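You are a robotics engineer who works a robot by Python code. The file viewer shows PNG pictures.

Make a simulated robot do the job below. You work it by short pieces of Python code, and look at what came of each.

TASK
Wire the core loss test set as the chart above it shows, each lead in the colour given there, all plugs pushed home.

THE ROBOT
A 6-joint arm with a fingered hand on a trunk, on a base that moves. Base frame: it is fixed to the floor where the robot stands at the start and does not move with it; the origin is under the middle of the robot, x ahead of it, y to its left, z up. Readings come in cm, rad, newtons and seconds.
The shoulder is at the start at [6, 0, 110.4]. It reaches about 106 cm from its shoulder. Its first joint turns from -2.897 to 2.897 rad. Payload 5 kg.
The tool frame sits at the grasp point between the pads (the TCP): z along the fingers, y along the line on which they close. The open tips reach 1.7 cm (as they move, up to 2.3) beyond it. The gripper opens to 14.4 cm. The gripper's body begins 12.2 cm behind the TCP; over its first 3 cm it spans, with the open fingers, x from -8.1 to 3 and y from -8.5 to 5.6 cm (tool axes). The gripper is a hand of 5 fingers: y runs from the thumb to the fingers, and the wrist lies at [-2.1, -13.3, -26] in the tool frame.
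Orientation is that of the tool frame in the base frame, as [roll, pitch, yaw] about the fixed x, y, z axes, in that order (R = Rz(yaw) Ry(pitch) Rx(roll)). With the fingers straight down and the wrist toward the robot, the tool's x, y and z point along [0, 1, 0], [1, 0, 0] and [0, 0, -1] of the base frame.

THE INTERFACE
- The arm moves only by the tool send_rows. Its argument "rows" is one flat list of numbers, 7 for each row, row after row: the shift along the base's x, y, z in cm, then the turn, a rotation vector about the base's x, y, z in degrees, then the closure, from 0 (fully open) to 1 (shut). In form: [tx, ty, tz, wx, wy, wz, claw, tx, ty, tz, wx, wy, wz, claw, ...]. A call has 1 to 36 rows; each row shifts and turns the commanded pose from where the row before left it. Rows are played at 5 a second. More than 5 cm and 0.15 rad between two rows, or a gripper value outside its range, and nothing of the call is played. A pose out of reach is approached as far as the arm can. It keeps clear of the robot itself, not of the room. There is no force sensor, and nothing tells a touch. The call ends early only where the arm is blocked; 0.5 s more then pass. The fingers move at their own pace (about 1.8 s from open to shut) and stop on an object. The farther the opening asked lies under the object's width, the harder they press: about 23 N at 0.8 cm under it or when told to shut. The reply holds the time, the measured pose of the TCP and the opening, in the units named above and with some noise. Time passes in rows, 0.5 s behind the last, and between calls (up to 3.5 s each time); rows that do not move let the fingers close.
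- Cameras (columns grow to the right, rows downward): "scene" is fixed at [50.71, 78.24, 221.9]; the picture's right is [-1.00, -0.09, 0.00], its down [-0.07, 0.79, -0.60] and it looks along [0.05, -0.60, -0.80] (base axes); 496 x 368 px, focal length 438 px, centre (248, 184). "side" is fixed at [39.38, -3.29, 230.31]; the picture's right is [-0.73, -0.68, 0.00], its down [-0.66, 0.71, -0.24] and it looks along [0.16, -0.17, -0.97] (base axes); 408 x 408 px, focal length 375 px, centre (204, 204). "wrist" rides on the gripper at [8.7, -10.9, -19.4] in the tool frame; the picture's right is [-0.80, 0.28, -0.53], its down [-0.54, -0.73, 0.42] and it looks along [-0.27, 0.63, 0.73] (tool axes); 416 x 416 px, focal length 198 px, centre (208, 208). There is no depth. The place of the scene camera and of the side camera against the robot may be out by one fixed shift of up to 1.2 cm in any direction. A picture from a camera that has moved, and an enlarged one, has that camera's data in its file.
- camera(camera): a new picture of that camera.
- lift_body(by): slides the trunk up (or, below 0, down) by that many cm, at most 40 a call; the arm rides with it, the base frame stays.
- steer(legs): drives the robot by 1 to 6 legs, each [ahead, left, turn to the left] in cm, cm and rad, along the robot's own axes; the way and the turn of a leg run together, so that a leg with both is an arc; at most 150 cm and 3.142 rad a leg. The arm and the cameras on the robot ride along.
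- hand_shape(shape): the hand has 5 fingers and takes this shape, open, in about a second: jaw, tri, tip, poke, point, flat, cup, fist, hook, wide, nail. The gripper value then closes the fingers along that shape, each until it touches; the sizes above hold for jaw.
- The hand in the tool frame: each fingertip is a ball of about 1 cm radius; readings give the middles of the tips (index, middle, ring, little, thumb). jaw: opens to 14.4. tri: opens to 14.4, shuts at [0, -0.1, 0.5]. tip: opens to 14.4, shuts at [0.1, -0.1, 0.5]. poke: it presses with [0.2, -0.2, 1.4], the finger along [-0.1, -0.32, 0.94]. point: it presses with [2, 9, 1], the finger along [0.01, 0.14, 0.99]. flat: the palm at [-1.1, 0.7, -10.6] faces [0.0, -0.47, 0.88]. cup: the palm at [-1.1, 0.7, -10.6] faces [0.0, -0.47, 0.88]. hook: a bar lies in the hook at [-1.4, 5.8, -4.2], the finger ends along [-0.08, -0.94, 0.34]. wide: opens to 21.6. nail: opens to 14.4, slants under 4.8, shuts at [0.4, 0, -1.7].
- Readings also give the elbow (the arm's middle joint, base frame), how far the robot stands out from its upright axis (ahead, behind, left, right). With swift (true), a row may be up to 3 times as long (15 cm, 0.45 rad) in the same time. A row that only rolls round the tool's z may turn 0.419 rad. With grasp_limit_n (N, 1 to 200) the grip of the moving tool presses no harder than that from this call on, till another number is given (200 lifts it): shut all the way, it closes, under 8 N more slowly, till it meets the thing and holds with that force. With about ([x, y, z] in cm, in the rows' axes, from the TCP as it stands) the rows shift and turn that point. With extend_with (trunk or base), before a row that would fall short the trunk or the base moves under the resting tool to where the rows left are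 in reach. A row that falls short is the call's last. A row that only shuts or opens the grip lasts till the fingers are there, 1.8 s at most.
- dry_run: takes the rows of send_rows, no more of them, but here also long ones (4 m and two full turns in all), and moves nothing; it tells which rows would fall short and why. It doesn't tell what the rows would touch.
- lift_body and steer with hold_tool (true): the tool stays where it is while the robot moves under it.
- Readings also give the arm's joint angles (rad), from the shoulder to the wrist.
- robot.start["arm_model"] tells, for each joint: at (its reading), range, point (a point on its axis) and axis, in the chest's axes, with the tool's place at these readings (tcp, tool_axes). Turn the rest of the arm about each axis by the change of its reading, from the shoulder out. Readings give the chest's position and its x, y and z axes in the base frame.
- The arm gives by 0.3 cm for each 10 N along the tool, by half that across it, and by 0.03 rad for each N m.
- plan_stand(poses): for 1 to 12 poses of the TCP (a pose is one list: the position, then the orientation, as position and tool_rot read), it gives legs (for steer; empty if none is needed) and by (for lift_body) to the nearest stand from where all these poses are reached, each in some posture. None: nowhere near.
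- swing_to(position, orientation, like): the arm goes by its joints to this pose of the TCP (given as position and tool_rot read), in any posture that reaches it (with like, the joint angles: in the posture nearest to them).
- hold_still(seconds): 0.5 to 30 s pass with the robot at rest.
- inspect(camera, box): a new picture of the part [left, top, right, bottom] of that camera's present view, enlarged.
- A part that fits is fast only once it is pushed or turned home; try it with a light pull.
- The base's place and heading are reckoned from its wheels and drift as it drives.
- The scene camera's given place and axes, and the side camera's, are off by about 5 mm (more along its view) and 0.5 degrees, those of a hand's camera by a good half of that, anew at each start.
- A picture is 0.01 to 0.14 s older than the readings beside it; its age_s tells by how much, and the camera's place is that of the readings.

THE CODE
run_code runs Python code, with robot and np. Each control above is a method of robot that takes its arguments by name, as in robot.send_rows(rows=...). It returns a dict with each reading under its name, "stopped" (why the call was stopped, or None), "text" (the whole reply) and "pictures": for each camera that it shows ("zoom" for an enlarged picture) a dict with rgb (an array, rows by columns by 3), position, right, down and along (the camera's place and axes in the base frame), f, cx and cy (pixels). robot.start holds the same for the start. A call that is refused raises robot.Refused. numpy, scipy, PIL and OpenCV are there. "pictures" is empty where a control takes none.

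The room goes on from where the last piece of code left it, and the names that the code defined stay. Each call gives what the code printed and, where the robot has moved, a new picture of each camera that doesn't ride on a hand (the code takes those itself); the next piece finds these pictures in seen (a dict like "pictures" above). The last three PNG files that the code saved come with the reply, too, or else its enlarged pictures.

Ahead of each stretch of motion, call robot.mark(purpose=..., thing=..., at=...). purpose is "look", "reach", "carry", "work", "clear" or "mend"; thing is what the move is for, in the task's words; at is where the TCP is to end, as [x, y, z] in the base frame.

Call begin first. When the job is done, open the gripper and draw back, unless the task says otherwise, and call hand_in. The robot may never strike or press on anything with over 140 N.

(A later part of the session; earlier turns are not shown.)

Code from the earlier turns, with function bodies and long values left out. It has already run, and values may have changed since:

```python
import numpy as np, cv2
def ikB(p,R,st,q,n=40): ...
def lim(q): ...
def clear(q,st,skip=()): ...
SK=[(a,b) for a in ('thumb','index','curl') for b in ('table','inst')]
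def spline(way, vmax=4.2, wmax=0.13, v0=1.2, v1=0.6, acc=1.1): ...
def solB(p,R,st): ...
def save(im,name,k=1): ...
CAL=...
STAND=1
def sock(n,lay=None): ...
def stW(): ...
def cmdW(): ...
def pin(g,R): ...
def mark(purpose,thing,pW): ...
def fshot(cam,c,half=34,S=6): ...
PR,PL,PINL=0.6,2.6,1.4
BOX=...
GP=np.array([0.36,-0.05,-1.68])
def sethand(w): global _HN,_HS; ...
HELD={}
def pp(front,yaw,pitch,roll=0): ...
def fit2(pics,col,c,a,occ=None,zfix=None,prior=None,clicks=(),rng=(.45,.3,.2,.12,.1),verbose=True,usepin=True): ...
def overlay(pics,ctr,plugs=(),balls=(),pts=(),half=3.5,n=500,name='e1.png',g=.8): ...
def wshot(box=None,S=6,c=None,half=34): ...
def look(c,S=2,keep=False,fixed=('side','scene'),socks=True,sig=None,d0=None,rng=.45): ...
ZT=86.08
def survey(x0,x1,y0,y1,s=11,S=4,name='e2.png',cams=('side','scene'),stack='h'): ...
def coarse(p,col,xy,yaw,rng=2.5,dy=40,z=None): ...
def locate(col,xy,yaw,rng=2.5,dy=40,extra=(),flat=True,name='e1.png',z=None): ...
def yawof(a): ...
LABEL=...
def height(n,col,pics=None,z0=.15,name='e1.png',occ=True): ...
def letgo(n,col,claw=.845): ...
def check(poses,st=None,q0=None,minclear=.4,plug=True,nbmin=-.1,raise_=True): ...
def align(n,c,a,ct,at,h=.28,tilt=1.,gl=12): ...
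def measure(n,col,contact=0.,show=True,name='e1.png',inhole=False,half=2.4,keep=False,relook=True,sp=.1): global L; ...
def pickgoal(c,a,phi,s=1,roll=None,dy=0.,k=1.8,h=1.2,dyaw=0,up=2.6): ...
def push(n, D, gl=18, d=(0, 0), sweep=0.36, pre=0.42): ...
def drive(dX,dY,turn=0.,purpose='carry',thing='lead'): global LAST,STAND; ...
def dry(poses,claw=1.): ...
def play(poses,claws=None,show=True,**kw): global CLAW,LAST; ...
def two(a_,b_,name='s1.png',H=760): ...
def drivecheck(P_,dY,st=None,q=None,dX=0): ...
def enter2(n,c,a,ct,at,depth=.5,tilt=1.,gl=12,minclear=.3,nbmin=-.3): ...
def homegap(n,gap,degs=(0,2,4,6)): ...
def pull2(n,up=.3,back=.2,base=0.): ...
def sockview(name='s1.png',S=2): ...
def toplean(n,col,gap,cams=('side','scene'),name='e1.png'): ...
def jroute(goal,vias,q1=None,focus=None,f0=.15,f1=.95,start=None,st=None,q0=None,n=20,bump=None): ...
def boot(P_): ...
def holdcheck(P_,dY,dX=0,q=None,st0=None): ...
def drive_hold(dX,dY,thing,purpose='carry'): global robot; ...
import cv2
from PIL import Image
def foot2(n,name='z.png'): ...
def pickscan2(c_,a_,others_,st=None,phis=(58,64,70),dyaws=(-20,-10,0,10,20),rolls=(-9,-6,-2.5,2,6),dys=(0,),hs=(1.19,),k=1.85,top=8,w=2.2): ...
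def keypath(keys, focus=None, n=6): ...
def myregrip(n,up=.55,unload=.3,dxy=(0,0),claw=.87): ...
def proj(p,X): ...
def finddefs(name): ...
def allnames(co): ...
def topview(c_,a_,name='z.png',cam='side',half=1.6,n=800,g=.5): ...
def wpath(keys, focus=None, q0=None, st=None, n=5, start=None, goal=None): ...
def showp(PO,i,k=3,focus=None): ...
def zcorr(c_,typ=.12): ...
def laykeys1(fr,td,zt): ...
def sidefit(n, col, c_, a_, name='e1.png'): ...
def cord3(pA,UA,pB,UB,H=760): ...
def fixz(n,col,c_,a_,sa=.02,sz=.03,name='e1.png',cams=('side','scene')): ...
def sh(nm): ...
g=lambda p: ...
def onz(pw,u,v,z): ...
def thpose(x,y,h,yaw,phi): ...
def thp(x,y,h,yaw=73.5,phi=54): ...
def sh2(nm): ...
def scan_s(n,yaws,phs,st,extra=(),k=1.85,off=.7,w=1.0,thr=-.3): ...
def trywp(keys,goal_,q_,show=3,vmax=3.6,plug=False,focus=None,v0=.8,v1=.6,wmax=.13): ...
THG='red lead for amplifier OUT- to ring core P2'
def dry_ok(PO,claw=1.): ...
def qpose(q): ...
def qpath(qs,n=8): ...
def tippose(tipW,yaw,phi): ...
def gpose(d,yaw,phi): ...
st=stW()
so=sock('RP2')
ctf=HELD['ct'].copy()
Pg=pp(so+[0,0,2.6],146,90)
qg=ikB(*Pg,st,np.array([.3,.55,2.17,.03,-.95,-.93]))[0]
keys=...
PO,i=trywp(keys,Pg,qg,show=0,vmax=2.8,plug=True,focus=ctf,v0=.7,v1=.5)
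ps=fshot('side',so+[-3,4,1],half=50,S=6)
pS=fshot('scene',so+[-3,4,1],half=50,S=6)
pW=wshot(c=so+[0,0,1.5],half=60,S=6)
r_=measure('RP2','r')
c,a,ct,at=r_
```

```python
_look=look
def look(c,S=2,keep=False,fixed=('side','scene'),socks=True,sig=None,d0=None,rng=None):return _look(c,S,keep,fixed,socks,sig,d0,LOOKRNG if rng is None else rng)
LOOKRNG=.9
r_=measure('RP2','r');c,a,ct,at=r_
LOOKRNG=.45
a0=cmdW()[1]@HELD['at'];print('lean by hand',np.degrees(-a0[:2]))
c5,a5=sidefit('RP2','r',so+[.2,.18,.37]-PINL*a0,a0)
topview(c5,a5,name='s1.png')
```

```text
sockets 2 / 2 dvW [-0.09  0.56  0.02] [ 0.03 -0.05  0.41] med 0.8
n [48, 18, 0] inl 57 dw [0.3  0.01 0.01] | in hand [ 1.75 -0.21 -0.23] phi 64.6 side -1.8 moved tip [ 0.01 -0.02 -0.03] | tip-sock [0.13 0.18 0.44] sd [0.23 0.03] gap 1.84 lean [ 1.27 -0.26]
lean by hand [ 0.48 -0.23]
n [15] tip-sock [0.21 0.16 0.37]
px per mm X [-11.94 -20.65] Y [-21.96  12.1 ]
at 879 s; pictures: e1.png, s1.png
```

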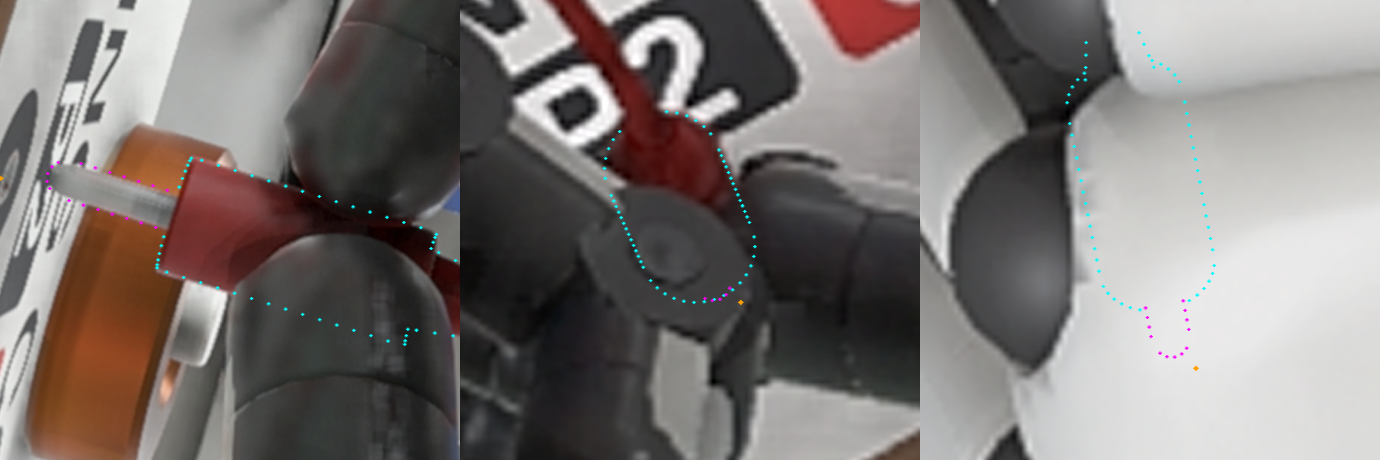

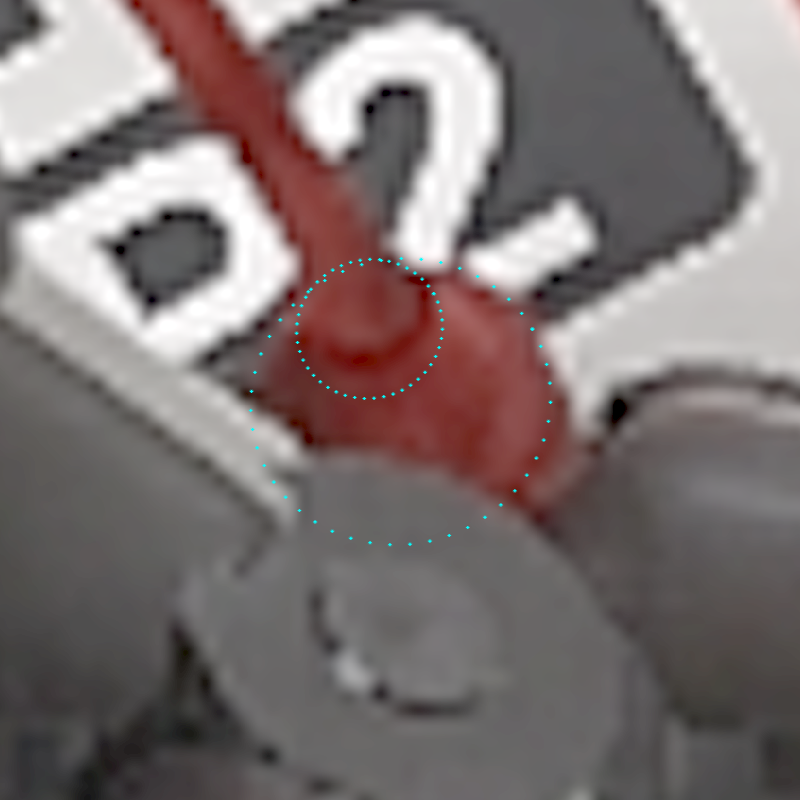

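```python
a=np.array([-.014,.004,-1.]);a/=np.linalg.norm(a);c=so+[.17,.17,.42]-PINL*a
enter2('RP2',c,a,ct,at,depth=.55,tilt=0.,gl=10,minclear=1.,nbmin=0.)
foot2('RP2');homegap('RP2',.85,degs=(0,))
```

```text
n 4 lim 0.37 man 9.6 jump 0.01 clear 4.4 index-ring@3 seated 1.4 plug 9.0
t 880.2 pinch [82.68  2.81 94.82] err [ 0.08  0.16 -0.03] [ 0.16  0.4  -0.2 ] w 0.2 tips [0.49, 1.1, -1.53] [0.22, -1.51, -1.87] q [ 0.33  0.57  2.18 -0.01 -0.97 -0.89] z 116.83
0 phi 63 nb 1.4 thumb env 4.2 palm-inst lim 0.39
at 880 s; pictures: scene, side, z.png
```

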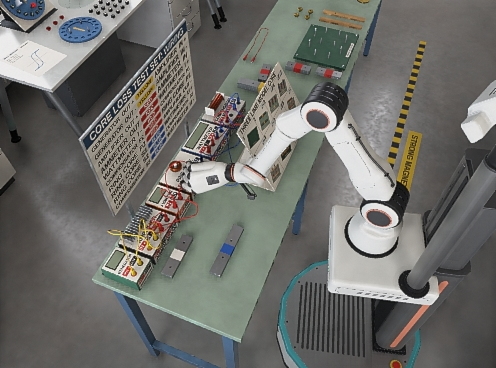

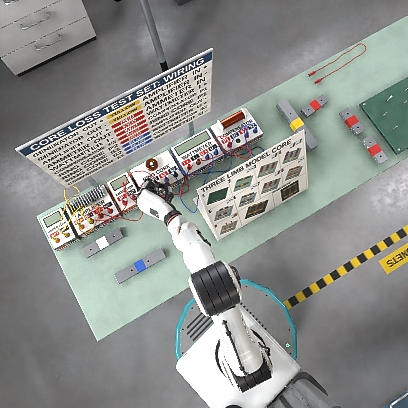

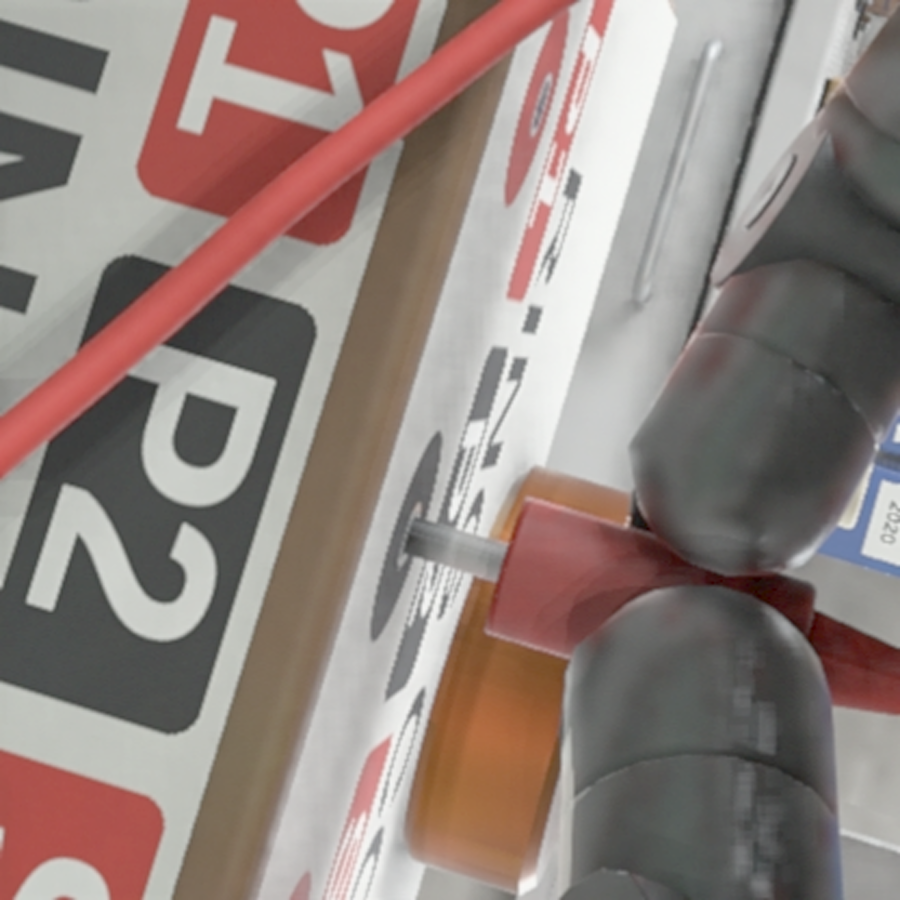

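```python
fw=np.array([np.cos(np.radians(326)),np.sin(np.radians(326))])
push('RP2',.98,gl=18,d=fw*.1,sweep=.25,pre=.45)
foot2('RP2')
c,a=toplean('RP2','r',0.15,cams=('side',))
```

```text
t 882.0 pinch [82.63  2.71 93.77] err [0.1  0.32 0.35] [ 0.2   0.15 -0.07] w 0.2 tips [0.49, 1.1, -1.53] [0.22, -1.39, -1.84] q [ 0.34  0.6   2.17 -0.01 -1.01 -0.88] z 116.83
RP2 n [14] gap 0.15 lean [ 0.54 -1.29]
at 882 s; pictures: scene, side, z.png, e1.png
```

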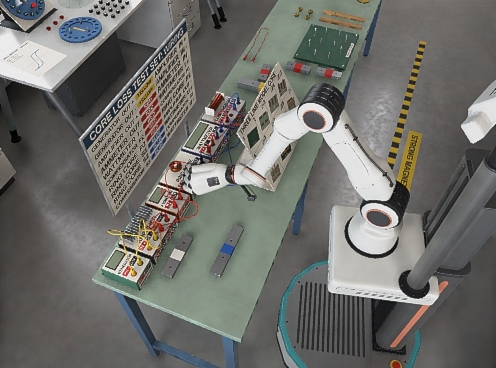

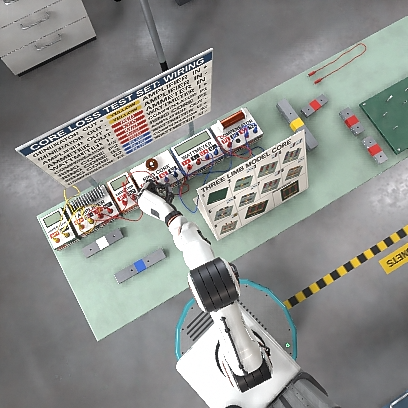

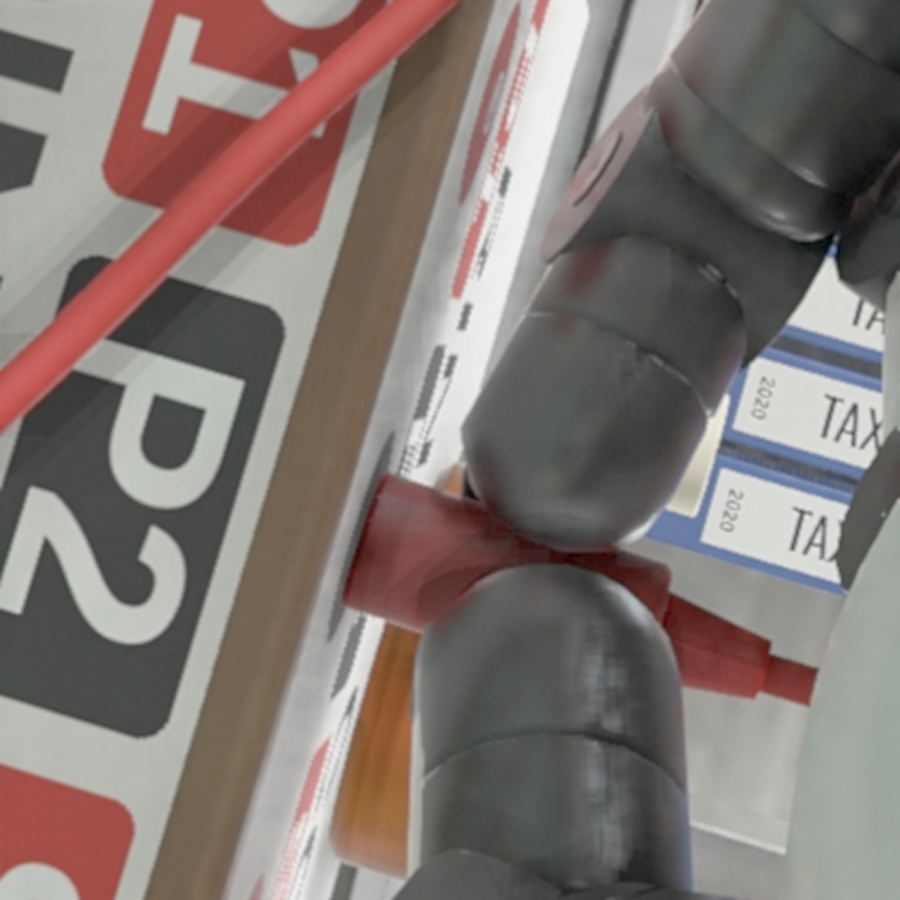

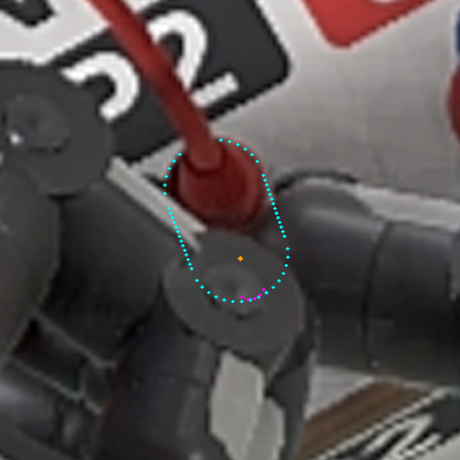

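```python
pull2('RP2',base=-.03)
foot2('RP2')
```

```text
t 883.1 pinch [82.66  2.76 93.9 ] err [ 0.01  0.21 -0.21] [ 0.08  0.6  -0.1 ] w 0.2 tips [0.49, 1.1, -1.53] [0.17, -1.39, -1.7] q [ 0.33  0.59  2.18 -0.01 -0.99 -0.89] z 116.82
at 883 s; pictures: scene, side, z.png
```

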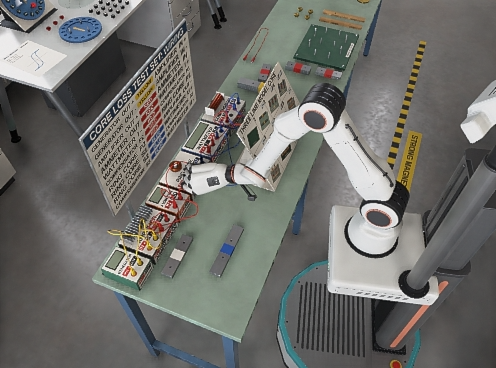

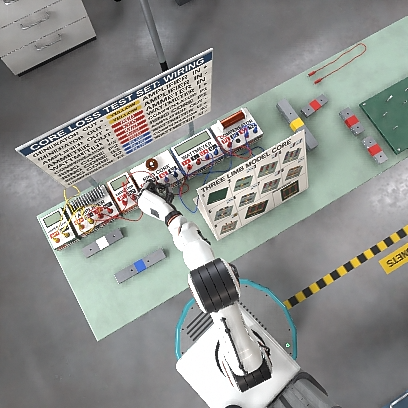

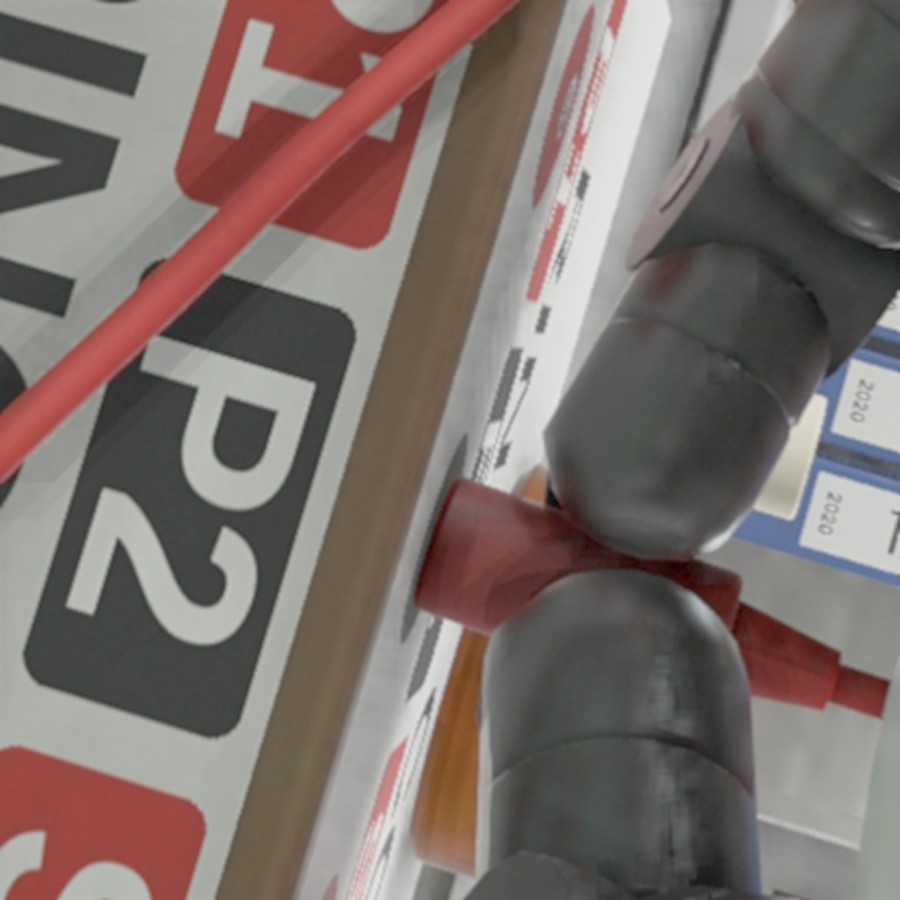

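```python
letgo('RP2','r')
P_s=survey(42,100,-115,-22,s=9,S=5)
print(BOX);print({k:np.round(v,2) for k,v in CAL['stands'].items()} if False else '')
ps=fshot('side',sock('CP2')+[-3,-3,1],half=45,S=6);pS=fshot('scene',sock('CP2')+[-3,-3,1],half=35,S=6);two(g(ps),g(pS),'s1.png',900)
for nm in ['drivecheck','holdcheck','clear','envsd']:sh2(nm)
```

```text
{'table': ([44.3, -230, 82], [98.3, 50.2, 86.08]), 'inst': ([80.8, -44.1, 85], [94.6, 47.9, 92.12]), 'fins': ([89.5, 22, 91], [94.5, 36.5, 94.7]), 'ring': ([89, -1.8, 91], [94, 3.4, 94]), 'coil': ([89.3, -41.6, 91], [93.8, -29.5, 96.3]), 'chart': ([96, -29, 84], [98, 33, 136.8]), 'wh': ([73.2, 24, 84], [77.3, 40.1, 87.55]), 'bl': ([58.2, 13.5, 84], [62.3, 33.7, 87.55]), 'yel': ([67, -61.7, 84], [91, -57.3, 89.1]), 'redC': ([79.3, -77.5, 84], [85.1, -65, 87.55]), 'redB': ([62.2, -82, 84], [74.3, -77.7, 88.5]), 'redA': ([47.2, -81.9, 87.5], [59.15, -77.7, 89.3]), 'plate': ([46.5, -118, 84], [74, -87.3, 88]), 'pins': ([50, -115, 84], [71, -92, 94])}

code236 def drivecheck(P_,dY,st=None,q=None,dX=0):
    st=st or stW();q=solB(*P_,st) if q is None else q
    return min((clear(q,(st[0]+dX*u,st[1]+dY*u,st[2],st[3]),SK)+(round(u,2),) for u in np.linspace(0,1,21)),key=lambda x:x[0])
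code384 def holdcheck(P_,dY,dX=0,q=None,st0=None):
    st0=st0 or stW();q=solB(*P_,st0) if q is None else ikB(*P_,st0,q)[0];out=[]
    for u in np.linspace(0,1,13):
        s_=(st0[0]+u*dX,st0[1]+u*dY,st0[2],st0[3]);q,ok=ikB(*P_,s_,q)
        if not ok:return 'fail at %.2f'%u
        out.append((lim(q),man(q),clear(q,s_,SK),q))
    return 'lim %.2f man %.1f clear %s q0 %s q1 %s'%(min(o[0] for o in out),min(o[1] for o in out),min((o[2] for o in out),key=lambda z:z[0]),out[0][3],out[-1][3])
code9 def clear(q,st,skip=()):
    S,N,p,R=bodysph(q,st);S=np.vstack([S,handsph(p,R)]);N=N+_HN
    D=envsd(S[:,:3])-S[:,3:4]
    for k in skip:D[[i for i,n in enumerate(N) if n==k[0]],ENVN.index(k[1])]=99
    i,j=np.unravel_index(D.argmin(),D.shape);return D[i,j],N[i],ENVN[j]
code9 def envsd(P):
    d=np.abs(P[:,None]-(_LO+_HI)/2)-(_HI-_LO)/2
    s=np.linalg.norm(np.maximum(d,0),axis=-1)+np.minimum(d.max(-1),0)
    return np.c_[s,cardsd(P)]
at 885 s; pictures: scene, side, e2.png, s1.png
```

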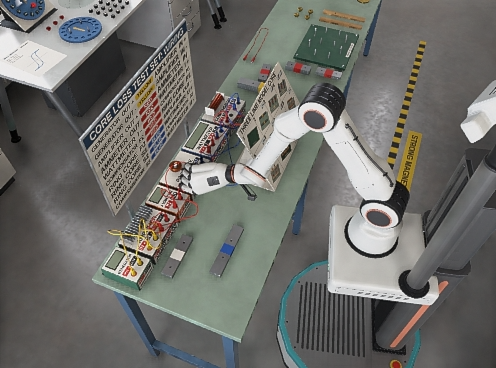

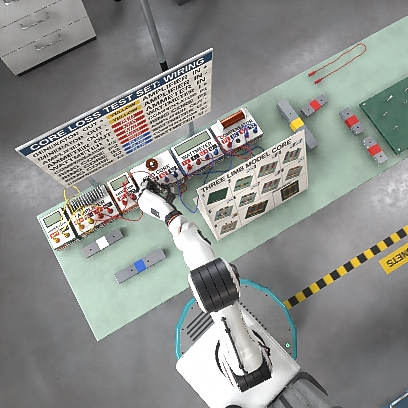

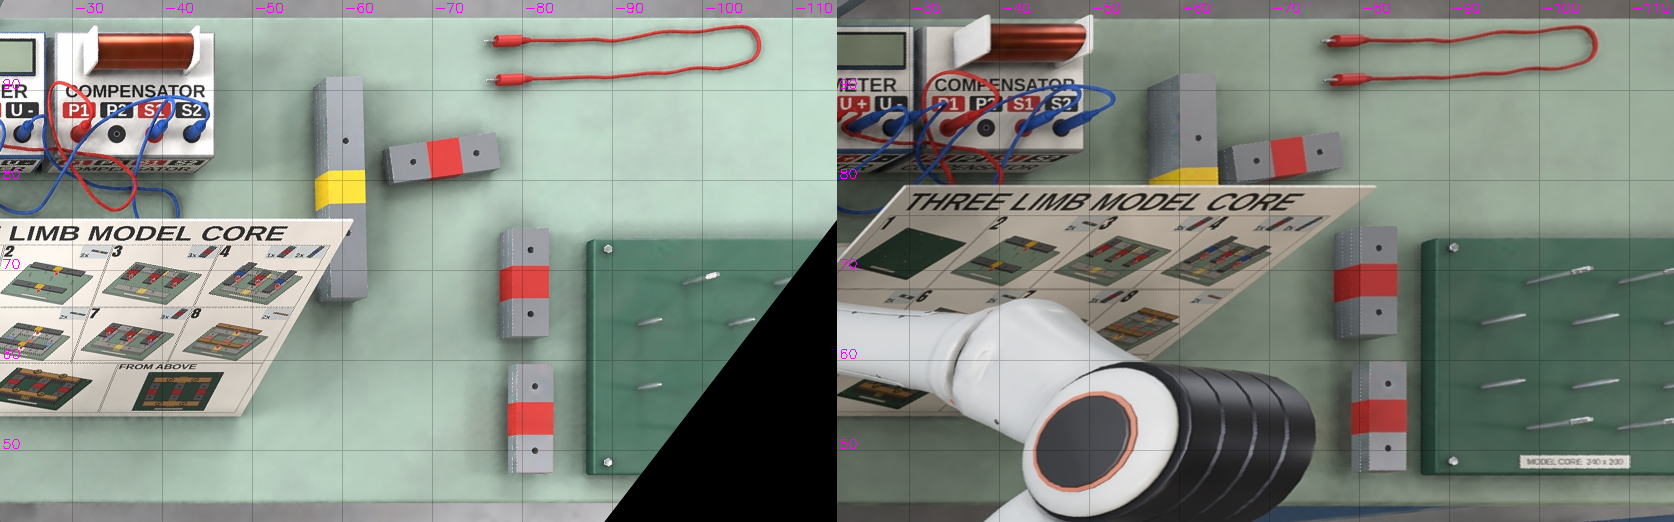

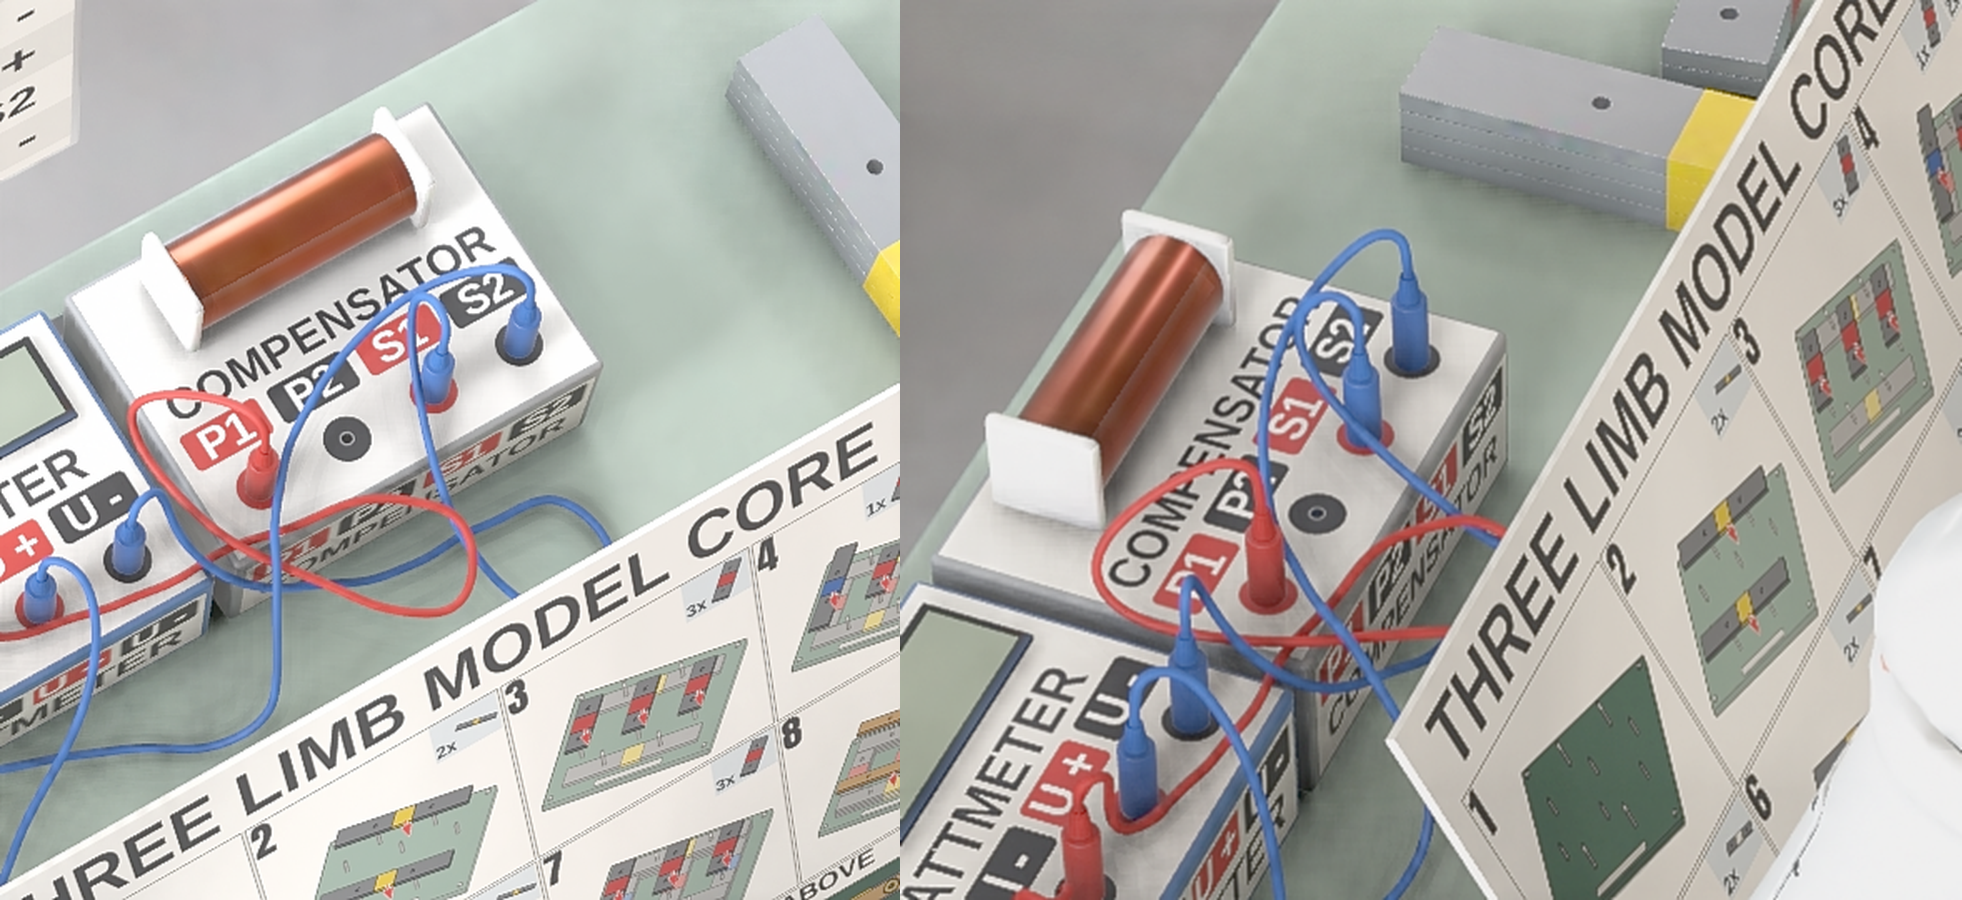

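```python
st=stW();stR=(st[0],-57.,st[2],st[3])
o=scan_s('CP2',range(200,300,6),(50,56,62,67),stR,k=1.9)
for x in o[:10]:print(x[1:])
o=scan_s('RP1',range(60,300,8),(50,56,62,67),st,k=1.9)
for x in o[:12]:print(x[1:])
c4a,a4a=locate('r',np.array([95.,-77.1]),94,rng=2,name=None);c4b,a4b=locate('r',np.array([91.,-77.4]),93,rng=2,name='e1.png')
o=pickscan2(c4b,a4b,[(c4a,a4a)],st=stR,phis=(54,58,62,66),dyaws=(-10,0,10),rolls=(-6,-2.5,2),top=5)
o=pickscan2(c4a,a4a,[(c4b,a4b)],st=stR,phis=(54,58,62,66),dyaws=(-10,0,10),rolls=(-6,-2.5,2),top=5)
```

```text
(50, 242, 'nb 0.9 thumb', 'env 1.2 thumb-coil', 'lim 0.98 man 7', array([ 0.22,  1.08,  1.04, -1.6 , -1.81,  0.42]))
(56, 248, 'nb 1.1 thumb', 'env 0.9 thumb-coil', 'lim 0.88 man 6', array([ 0.24,  1.17,  0.92, -1.5 , -1.98,  0.41]))
(50, 248, 'nb 1.2 thumb', 'env 0.9 thumb-coil', 'lim 0.85 man 6', array([ 0.22,  1.17,  0.88, -1.57, -1.97,  0.51]))
(56, 242, 'nb 0.7 thumb', 'env 1.3 thumb-coil', 'lim 0.97 man 7', array([ 0.24,  1.09,  1.08, -1.52, -1.83,  0.31]))
(50, 236, 'nb 0.6 thumb', 'env 1.6 thumb-coil', 'lim 1.05 man 8', array([ 0.23,  1.01,  1.18, -1.61, -1.67,  0.35]))
(62, 248, 'nb 0.6 thumb', 'env 0.9 thumb-coil', 'lim 0.85 man 6', array([ 0.26,  1.19,  0.94, -1.42, -2.01,  0.33]))
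(67, 254, 'nb 0.5 curl', 'env 0.5 thumb-coil', 'lim 0.63 man 4', array([ 0.26,  1.32,  0.74, -1.27, -2.23,  0.43]))
(62, 254, 'nb 0.7 curl', 'env 0.5 thumb-coil', 'lim 0.66 man 4', array([ 0.25,  1.3 ,  0.73, -1.35, -2.2 ,  0.48]))
(56, 254, 'nb 1.0 curl', 'env 0.4 thumb-coil', 'lim 0.68 man 4', array([ 0.23,  1.28,  0.72, -1.43, -2.17,  0.55]))
(56, 236, 'nb 0.4 thumb', 'env 1.6 thumb-coil', 'lim 1.04 man 9', array([ 0.25,  1.02,  1.22, -1.52, -1.68,  0.23]))
(50, 76, 'nb 2.5 thumb', 'env 2.9 index-ring', 'lim 0.65 man 10', array([-0.1 ,  0.85,  1.49,  2.21, -1.26, -1.68]))
(50, 84, 'nb 2.2 palm', 'env 3.5 index-ring', 'lim 0.82 man 10', array([-0.1 ,  0.78,  1.62,  2.04, -1.12, -1.69]))
(56, 76, 'nb 2.0 thumb', 'env 2.9 index-ring', 'lim 0.64 man 10', array([-0.13,  0.91,  1.44,  2.22, -1.37, -1.68]))
(50, 68, 'nb 2.0 thumb', 'env 2.4 index-ring', 'lim 0.49 man 10', array([-0.1 ,  0.92,  1.35,  2.37, -1.41, -1.66]))
(50, 92, 'nb 1.7 palm', 'env 4.0 index-ring', 'lim 0.83 man 9', array([-0.08,  0.72,  1.73,  1.85, -1.  , -1.67]))
(56, 84, 'nb 1.7 palm', 'env 3.5 index-ring', 'lim 0.82 man 11', array([-0.12,  0.83,  1.58,  2.04, -1.24, -1.67]))
(50, 100, 'nb 1.5 palm', 'env 4.6 index-ring', 'lim 0.73 man 8', array([-0.06,  0.67,  1.84,  1.63, -0.88, -1.62]))
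(50, 108, 'nb 1.4 palm', 'env 4.8 palm-inst', 'lim 0.64 man 8', array([-0.02,  0.62,  1.92,  1.38, -0.78, -1.55]))
(56, 92, 'nb 1.3 palm', 'env 4.1 index-ring', 'lim 0.86 man 10', array([-0.11,  0.77,  1.71,  1.85, -1.11, -1.65]))
(62, 76, 'nb 1.2 thumb', 'env 2.2 cam-inst', 'lim 0.64 man 10', array([-0.15,  0.97,  1.38,  2.22, -1.48, -1.68]))
(50, 60, 'nb 1.0 cam', 'env 1.9 index-ring', 'lim 0.34 man 9', array([-0.1 ,  1.01,  1.19,  2.52, -1.57, -1.63]))
(56, 100, 'nb 1.0 palm', 'env 4.1 palm-inst', 'lim 0.75 man 9', array([-0.09,  0.71,  1.82,  1.63, -1.01, -1.6 ]))
plug c [ 95.4  -77.08  86.71] yaw 91.5 pitch -0.0 n [73, 60] inl 133 tip sd [0.02 0.02 0.03] ang sd [0.35 0.48]
plug c [ 91.07 -77.35  86.7 ] yaw 92.4 pitch -0.2 n [75, 62] inl 137 tip sd [0.02 0.02 0.03] ang sd [0.33 0.47]
(-0.16, 66, 0, -6, 0, 1.19, '1.3 thumb-redC', 'nb -0.23 index', 'lim 0.83 man 7', array([ 0.78,  1.15,  1.03, -1.79, -0.94,  2.17]))
(-0.18, 62, 0, -6, 0, 1.19, '1.3 thumb-redC', 'nb -0.25 index', 'lim 0.77 man 7', array([ 0.79,  1.2 ,  0.96, -1.75, -1.03,  2.24]))
(-0.21, 58, 0, -6, 0, 1.19, '1.4 thumb-redC', 'nb -0.26 index', 'lim 0.70 man 6', array([ 0.81,  1.26,  0.89, -1.72, -1.11,  2.31]))
(-0.22, 62, -10, -6, 0, 1.19, '0.4 thumb-redC', 'nb -0.17 index', 'lim 0.89 man 7', array([ 0.78,  1.1 ,  1.17, -1.66, -0.81,  2.12]))
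(-0.22, 66, -10, -6, 0, 1.19, '0.4 thumb-redC', 'nb -0.17 index', 'lim 0.93 man 6', array([ 0.76,  1.06,  1.22, -1.7 , -0.73,  2.07]))
(-0.34, 66, 0, 2, 0, 1.19, '4.3 thumb-redC', 'nb -0.39 thumb', 'lim 0.29 man 3', array([ 0.72,  1.39,  0.52, -2.07, -1.13,  2.71]))
(-0.37, 62, 0, 2, 0, 1.19, '4.3 thumb-redC', 'nb -0.42 thumb', 'lim 0.18 man 1', array([ 0.74,  1.51,  0.33, -2.01, -1.25,  2.82]))
(-0.42, 58, 0, 2, 0, 1.19, '3.5 thumb-redC', 'nb -0.45 thumb', 'lim 0.19 man 2', array([ 0.75,  1.5 ,  0.36, -1.95, -1.28,  2.82]))
(-0.46, 66, -10, 2, 0, 1.19, '4.0 thumb-redC', 'nb -0.39 thumb', 'lim 0.36 man 6', array([ 0.71,  1.23,  0.84, -2.09, -0.85,  2.65]))
(-0.49, 62, -10, 2, 0, 1.19, '4.0 thumb-redC', 'nb -0.42 thumb', 'lim 0.34 man 5', array([ 0.73,  1.27,  0.79, -2.02, -0.92,  2.66]))
at 885 s; pictures: e1.png
```

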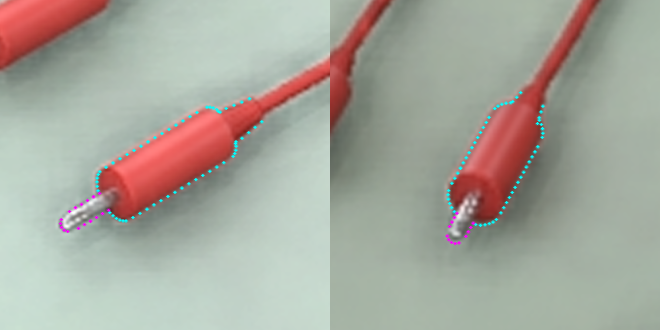

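```python
sethand(2.2)
for yw in (190,210,230,250):
    print('yaw',yw,'   y= -55 -58 -61 -64 -67 -70');a_=np.array([np.cos(np.radians(yw)),np.sin(np.radians(yw)),0])
    for x in (48,52,56,60):
        o=[]
        for y in (-55,-58,-61,-64,-67,-70):
            c_=np.array([x,y,ZT+.6]);_,g_,R=pickgoal(c_,a_,60,1,-2.5,0.,1.9,1.2,0);P_=pin(g_,R);qq=solB(*P_,stR)
            if qq is None:o.append('   none         ');continue
            cl=clear(qq,stR,SK);o.append('%5.1f %-10s'%(min(cl[0],lim(qq)*10),cl[1]+'-'+cl[2]))
        print(x,' '.join(o))
o=pickscan2(c4b,a4b,[(c4a,a4a)],st=stR,phis=(56,62),dyaws=(-25,-18,-10,10,18,25),rolls=(-10,-7,-4),dys=(0,.15),k=2.0,w=1.9,top=8)
```

```text
yaw 190    y= -55 -58 -61 -64 -67 -70
48   0.2 curl-card    2.9 curl-card    4.5 palm-table   4.5 palm-table   4.3 thumb-redA   1.3 thumb-redA
52  -0.3 curl-card    1.7 index-card   2.4 palm-yel     2.4 palm-yel     3.1 palm-yel     1.3 thumb-redA
56  -2.2 index-card   0.4 curl-yel     0.4 curl-yel     0.8 curl-yel     1.0 curl-yel     1.6 thumb-redA
60  -2.3 index-card  -0.7 curl-yel    -1.4 curl-yel    -1.2 curl-yel    -0.6 curl-yel     1.5 thumb-redB
yaw 210    y= -55 -58 -61 -64 -67 -70
48  -2.7 palm-card    0.1 palm-card    3.1 palm-card    4.2 palm-table   3.9 palm-table   3.1 thumb-redA
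52  -2.9 palm-card    0.1 palm-card    3.1 palm-card    3.7 palm-yel     3.7 palm-yel     3.1 thumb-redA
56  -2.9 palm-card    0.1 palm-card    1.2 curl-yel     1.2 curl-yel     1.5 palm-yel     1.8 palm-yel  
60  -2.9 palm-card   -0.4 thumb-yel   -0.7 curl-yel    -1.4 curl-yel    -1.2 curl-yel    -0.2 curl-yel  
yaw 230    y= -55 -58 -61 -64 -67 -70
48  -3.1 palm-card   -1.3 palm-card    0.7 palm-card    2.6 palm-card    2.2 palm-table   1.9 palm-table
52  -4.8 palm-card   -3.1 palm-card   -0.1 palm-card    2.9 palm-card    2.8 palm-table   2.4 palm-table
56  -6.1 palm-card   -3.1 palm-card   -0.1 palm-card    2.8 curl-yel     2.8 curl-yel     2.9 palm-yel  
60  -6.1 palm-card   -3.1 palm-card   -0.8 thumb-yel   -0.2 curl-yel    -0.3 curl-yel     0.5 curl-yel  
yaw 250    y= -55 -58 -61 -64 -67 -70
48  -6.1 fore-card   -6.1 fore-card   -3.5 fore-card   -0.5 fore-card    0.2 fore-card   -0.3 palm-table
52  -6.5 wrist-card  -6.1 fore-card   -3.5 fore-card   -0.6 fore-card    0.6 fore-card    0.2 palm-table
56  -7.1 palm-card   -4.7 palm-card   -3.3 fore-card   -0.6 fore-card    1.1 fore-card    0.7 palm-table
60  -7.9 palm-card   -5.1 palm-card   -2.5 fore-card   -0.5 thumb-yel    1.7 curl-yel     1.3 curl-yel  
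(0.09, 62, -10, -10, 0.15, 1.19, '0.6 thumb-redC', 'nb 0.22 index', 'lim 0.97 man 7', array([ 0.79,  1.09,  1.23, -1.51, -0.81,  1.95]))
(0.06, 56, -10, -10, 0.15, 1.19, '0.7 thumb-redC', 'nb 0.22 index', 'lim 0.91 man 7', array([ 0.81,  1.15,  1.15, -1.48, -0.94,  2.04]))
(0.03, 62, -10, -10, 0, 1.19, '0.7 thumb-redC', 'nb 0.16 index', 'lim 0.97 man 7', array([ 0.79,  1.09,  1.22, -1.52, -0.81,  1.95]))
(0.02, 62, 10, -10, 0.15, 1.19, '2.4 thumb-redC', 'nb 0.15 index', 'lim 0.70 man 5', array([ 0.82,  1.34,  0.73, -1.71, -1.26,  2.25]))
(-0.01, 56, -10, -10, 0, 1.19, '0.7 thumb-redC', 'nb 0.15 index', 'lim 0.91 man 7', array([ 0.81,  1.15,  1.14, -1.49, -0.94,  2.05]))
(-0.03, 56, 10, -10, 0.15, 1.19, '2.5 thumb-redC', 'nb 0.13 index', 'lim 0.45 man 3', array([ 0.83,  1.48,  0.49, -1.66, -1.43,  2.44]))
(-0.03, 62, -10, -7, 0.15, 1.19, '0.6 thumb-redC', 'nb 0.04 index', 'lim 0.93 man 7', array([ 0.78,  1.09,  1.19, -1.62, -0.81,  2.07]))
(-0.05, 62, 10, -10, 0, 1.19, '2.4 thumb-redC', 'nb 0.08 index', 'lim 0.69 man 5', array([ 0.81,  1.34,  0.72, -1.71, -1.26,  2.26]))
at 885 s; pictures: none, as the robot has not moved
```

```python
sethand(2.2);st=stW()
o=pickscan2(c4b,a4b,[(c4a,a4a)],st=stR,phis=(54,),dyaws=(-12,-6,0,6),rolls=(-12,-10,-8),dys=(0.1,),k=1.95,w=1.9,top=6)
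sethand(2.2)
g0=cmdW()[0]+cmdW()[1]@GP
keys=[(g0+[-.8,.5,3],None),(g0+[-3,2,11],(-.1,-1.0,-.75)),([78,1,116],(-.7,-.9,.2)),([78,-6,124],(-1.3,-.9,1.25))]
way=wpath(keys);PO=spline([cmdW()]+way,vmax=3.4,v0=.8,v1=.7);i=check(PO,plug=False,raise_=False);showp(PO,i,2);dry(PO)
print(drivecheck(PO[-1],-63,q=i['qs'][-1]))
```

```text
(0.12, 54, -12, -12, 0.1, 1.19, '0.5 thumb-redC', 'nb 0.35 index', 'lim 0.91 man 8', array([ 0.82,  1.15,  1.19, -1.38, -0.95,  1.97]))
(0.1, 54, 0, -12, 0.1, 1.19, '1.5 thumb-redC', 'nb 0.19 index', 'lim 0.76 man 6', array([ 0.84,  1.29,  0.89, -1.54, -1.19,  2.2 ]))
(0.06, 54, -6, -12, 0.1, 1.19, '1.0 thumb-redC', 'nb 0.22 index', 'lim 0.85 man 7', array([ 0.83,  1.21,  1.05, -1.47, -1.06,  2.08]))
(0.05, 54, 6, -12, 0.1, 1.19, '2.1 thumb-redC', 'nb 0.21 index', 'lim 0.63 man 5', array([ 0.84,  1.41,  0.66, -1.59, -1.34,  2.33]))
(0.04, 54, -12, -10, 0.1, 1.19, '0.5 thumb-redC', 'nb 0.23 index', 'lim 0.91 man 7', array([ 0.82,  1.15,  1.17, -1.44, -0.94,  2.04]))
(0.01, 54, 0, -10, 0.1, 1.19, '1.6 thumb-redC', 'nb 0.06 index', 'lim 0.75 man 6', array([ 0.83,  1.3 ,  0.86, -1.59, -1.19,  2.26]))
n 14 lim 0.21 man 8.3 jump 0.28 clear 4.4 thumb-card@7 seated 0.2 plug 9.0
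[82.  3. 95.] (146, 89, 0) [ 0.33  0.57  2.2  -0.   -1.01 -0.89] 4.6 index-ring
[ 81.   4. 101.] (147, 88, -2) [ 0.33  0.42  2.29 -0.03 -1.01 -0.86] 6.8 thumb-card
[ 79.   4. 107.] (148, 80, -10) [ 0.37  0.25  2.35 -0.17 -0.99 -0.65] 6.7 thumb-card
[ 78.   3. 112.] (145, 67, -21) [ 0.48  0.12  2.34 -0.45 -0.93 -0.2 ] 4.9 thumb-card
[ 78.   0. 117.] (139, 53, -30) [ 0.59  0.05  2.25 -0.77 -0.9   0.32] 4.9 thumb-card
[ 78.  -3. 121.] (130, 41, -34) [ 0.69  0.04  2.11 -1.08 -0.9   0.85] 7.1 thumb-card
[ 78.  -5. 124.] (121, 34, -33) [ 0.74  0.05  2.02 -1.26 -0.9   1.17] 8.8 thumb-card
every row is in reach
fingertips at the last pose, as now bent (base frame): [[75.6, -28.7, 125.1], [70.6, -29.9, 128.0], [69.6, -32.0, 129.0], [68.9, -33.5, 130.0], [71.8, -29.2, 122.7]]
(np.float64(9.198469194772269), 'thumb', 'card', np.float64(0.0))
at 885 s; pictures: scene, side
```

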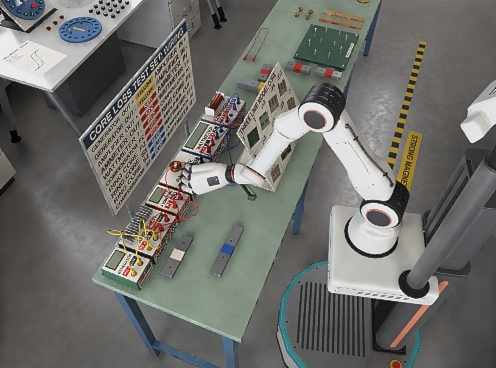

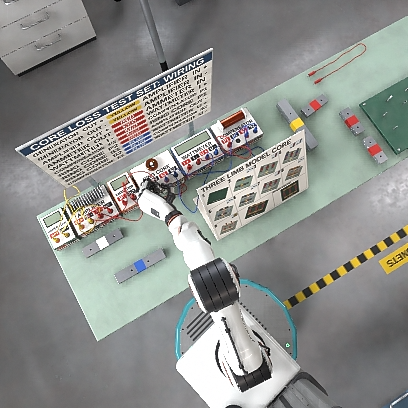

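```python
THG='red lead for compensator P2 to ring core P1'
dry_ok(PO)
mark('clear','plug in '+LABEL['RP2'],PO[3][0]);play(PO[:4],.845,show=False)
mark('reach',THG,PO[-1][0]);play(PO[4:],.845)
imh=height('RP2','r',name=None);save(imh,'e1.png')
r=drive(0,-57-stW()[1],purpose='reach',thing=THG)
sockview('s1.png')
```

```text
every row is in reach
fingertips at the last pose, as now bent (base frame): [[75.6, -28.7, 125.1], [70.6, -29.9, 128.0], [69.6, -32.0, 129.0], [68.9, -33.5, 130.0], [71.8, -29.2, 122.7]]
t 889.2 pinch [ 78.14  -5.89 123.78] err [ 0.13  0.11 -0.23] [ 0.11  0.36 -0.09] w 2.35 tips [0.21, 2.04, -1.63] [0.28, -2.36, -1.79] q [ 0.75  0.06  1.99 -1.31 -0.9   1.26] z 116.83
RP2 gap -0.02 sd 0.02 lean [ 0.25 -1.01] n [43, 53]
stopped None base [  9.98 -55.44   0.21 116.82]
t 892.7 pinch [ 76.99 -68.6  123.75] err [ 0.32  0.32 -0.26] [0.05 0.39 0.36] w 2.35 tips [0.21, 2.04, -1.63] [0.28, -2.36, -1.79] q [ 0.75  0.06  1.99 -1.31 -0.9   1.26] z 116.82
at 893 s; pictures: scene, side, e1.png, s1.png
```

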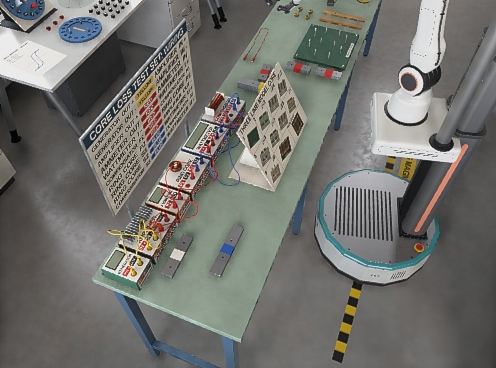

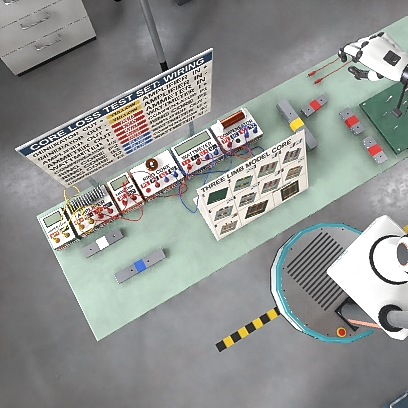

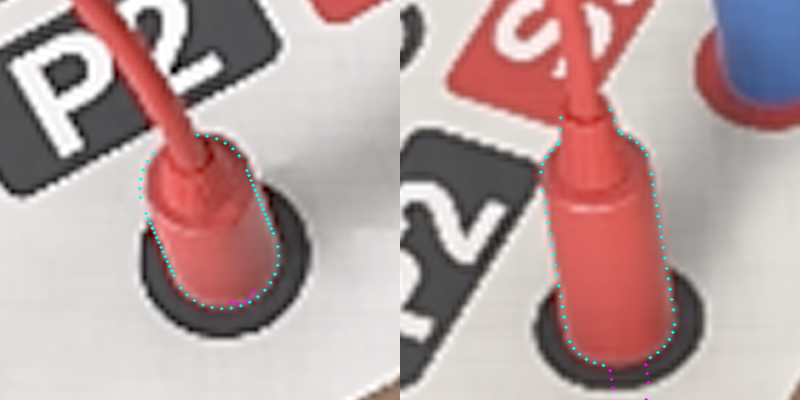

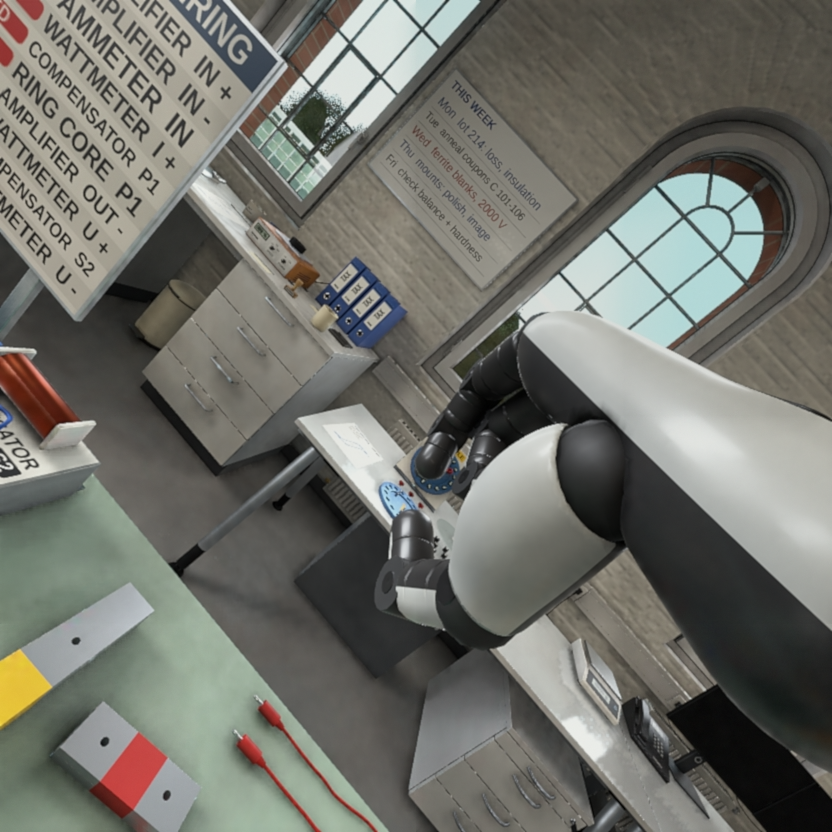

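```python
w2=wshot(c=(c4a+c4b)/2+[0,-1.3,0],half=34,S=6);offs=[];PL_=[]
for c_,a_ in ((c4a,a4a),(c4b,a4b)):
    cw,aw,sc=coarse(w2,'r',c_[:2],yawof(a_),1.9,10,None);cw,aw=fit2([w2],'r',cw,aw,zfix=ZT+.6,wfree=(.001,.001));offs.append(cw-c_);PL_.append((cw,aw));print(cw-c_,yawof(aw)-yawof(a_))
overlay([w2],(PL_[0][0]+PL_[1][0])/2+[0,-1.3,0],PL_,half=6,n=600,name='e1.png');print(CAL['stands'][STAND]);sh2('OW');sh2('stW')
```

```text
plug c [ 94.52 -78.12  86.68] yaw 90.4 pitch -0.0 n [44] inl 40 tip sd [0.03 0.02 0.03] ang sd [0.57 0.57]
[-0.88 -1.05 -0.03] -1.0680647654131121
plug c [ 90.15 -78.67  86.68] yaw 91.2 pitch -0.1 n [72] inl 72 tip sd [0.03 0.01 0.03] ang sd [0.43 0.53]
[-0.92 -1.32 -0.03] -1.296028154663901
[-1.13 -2.09  0.03]
code17 def OW(s=None):
    s=CAL['stands'][STAND] if s is None else s
    return Rz(s[2])@RB.T,np.array([s[0],s[1],0])
code18 def stW():
    A,t=OW();c=A@np.array(LAST['chest position'])+t;x=A@np.array(LAST['chest axes'][0]);return (c[0],c[1],np.arctan2(x[1],x[0]),c[2])
at 893 s; pictures: e1.png
```

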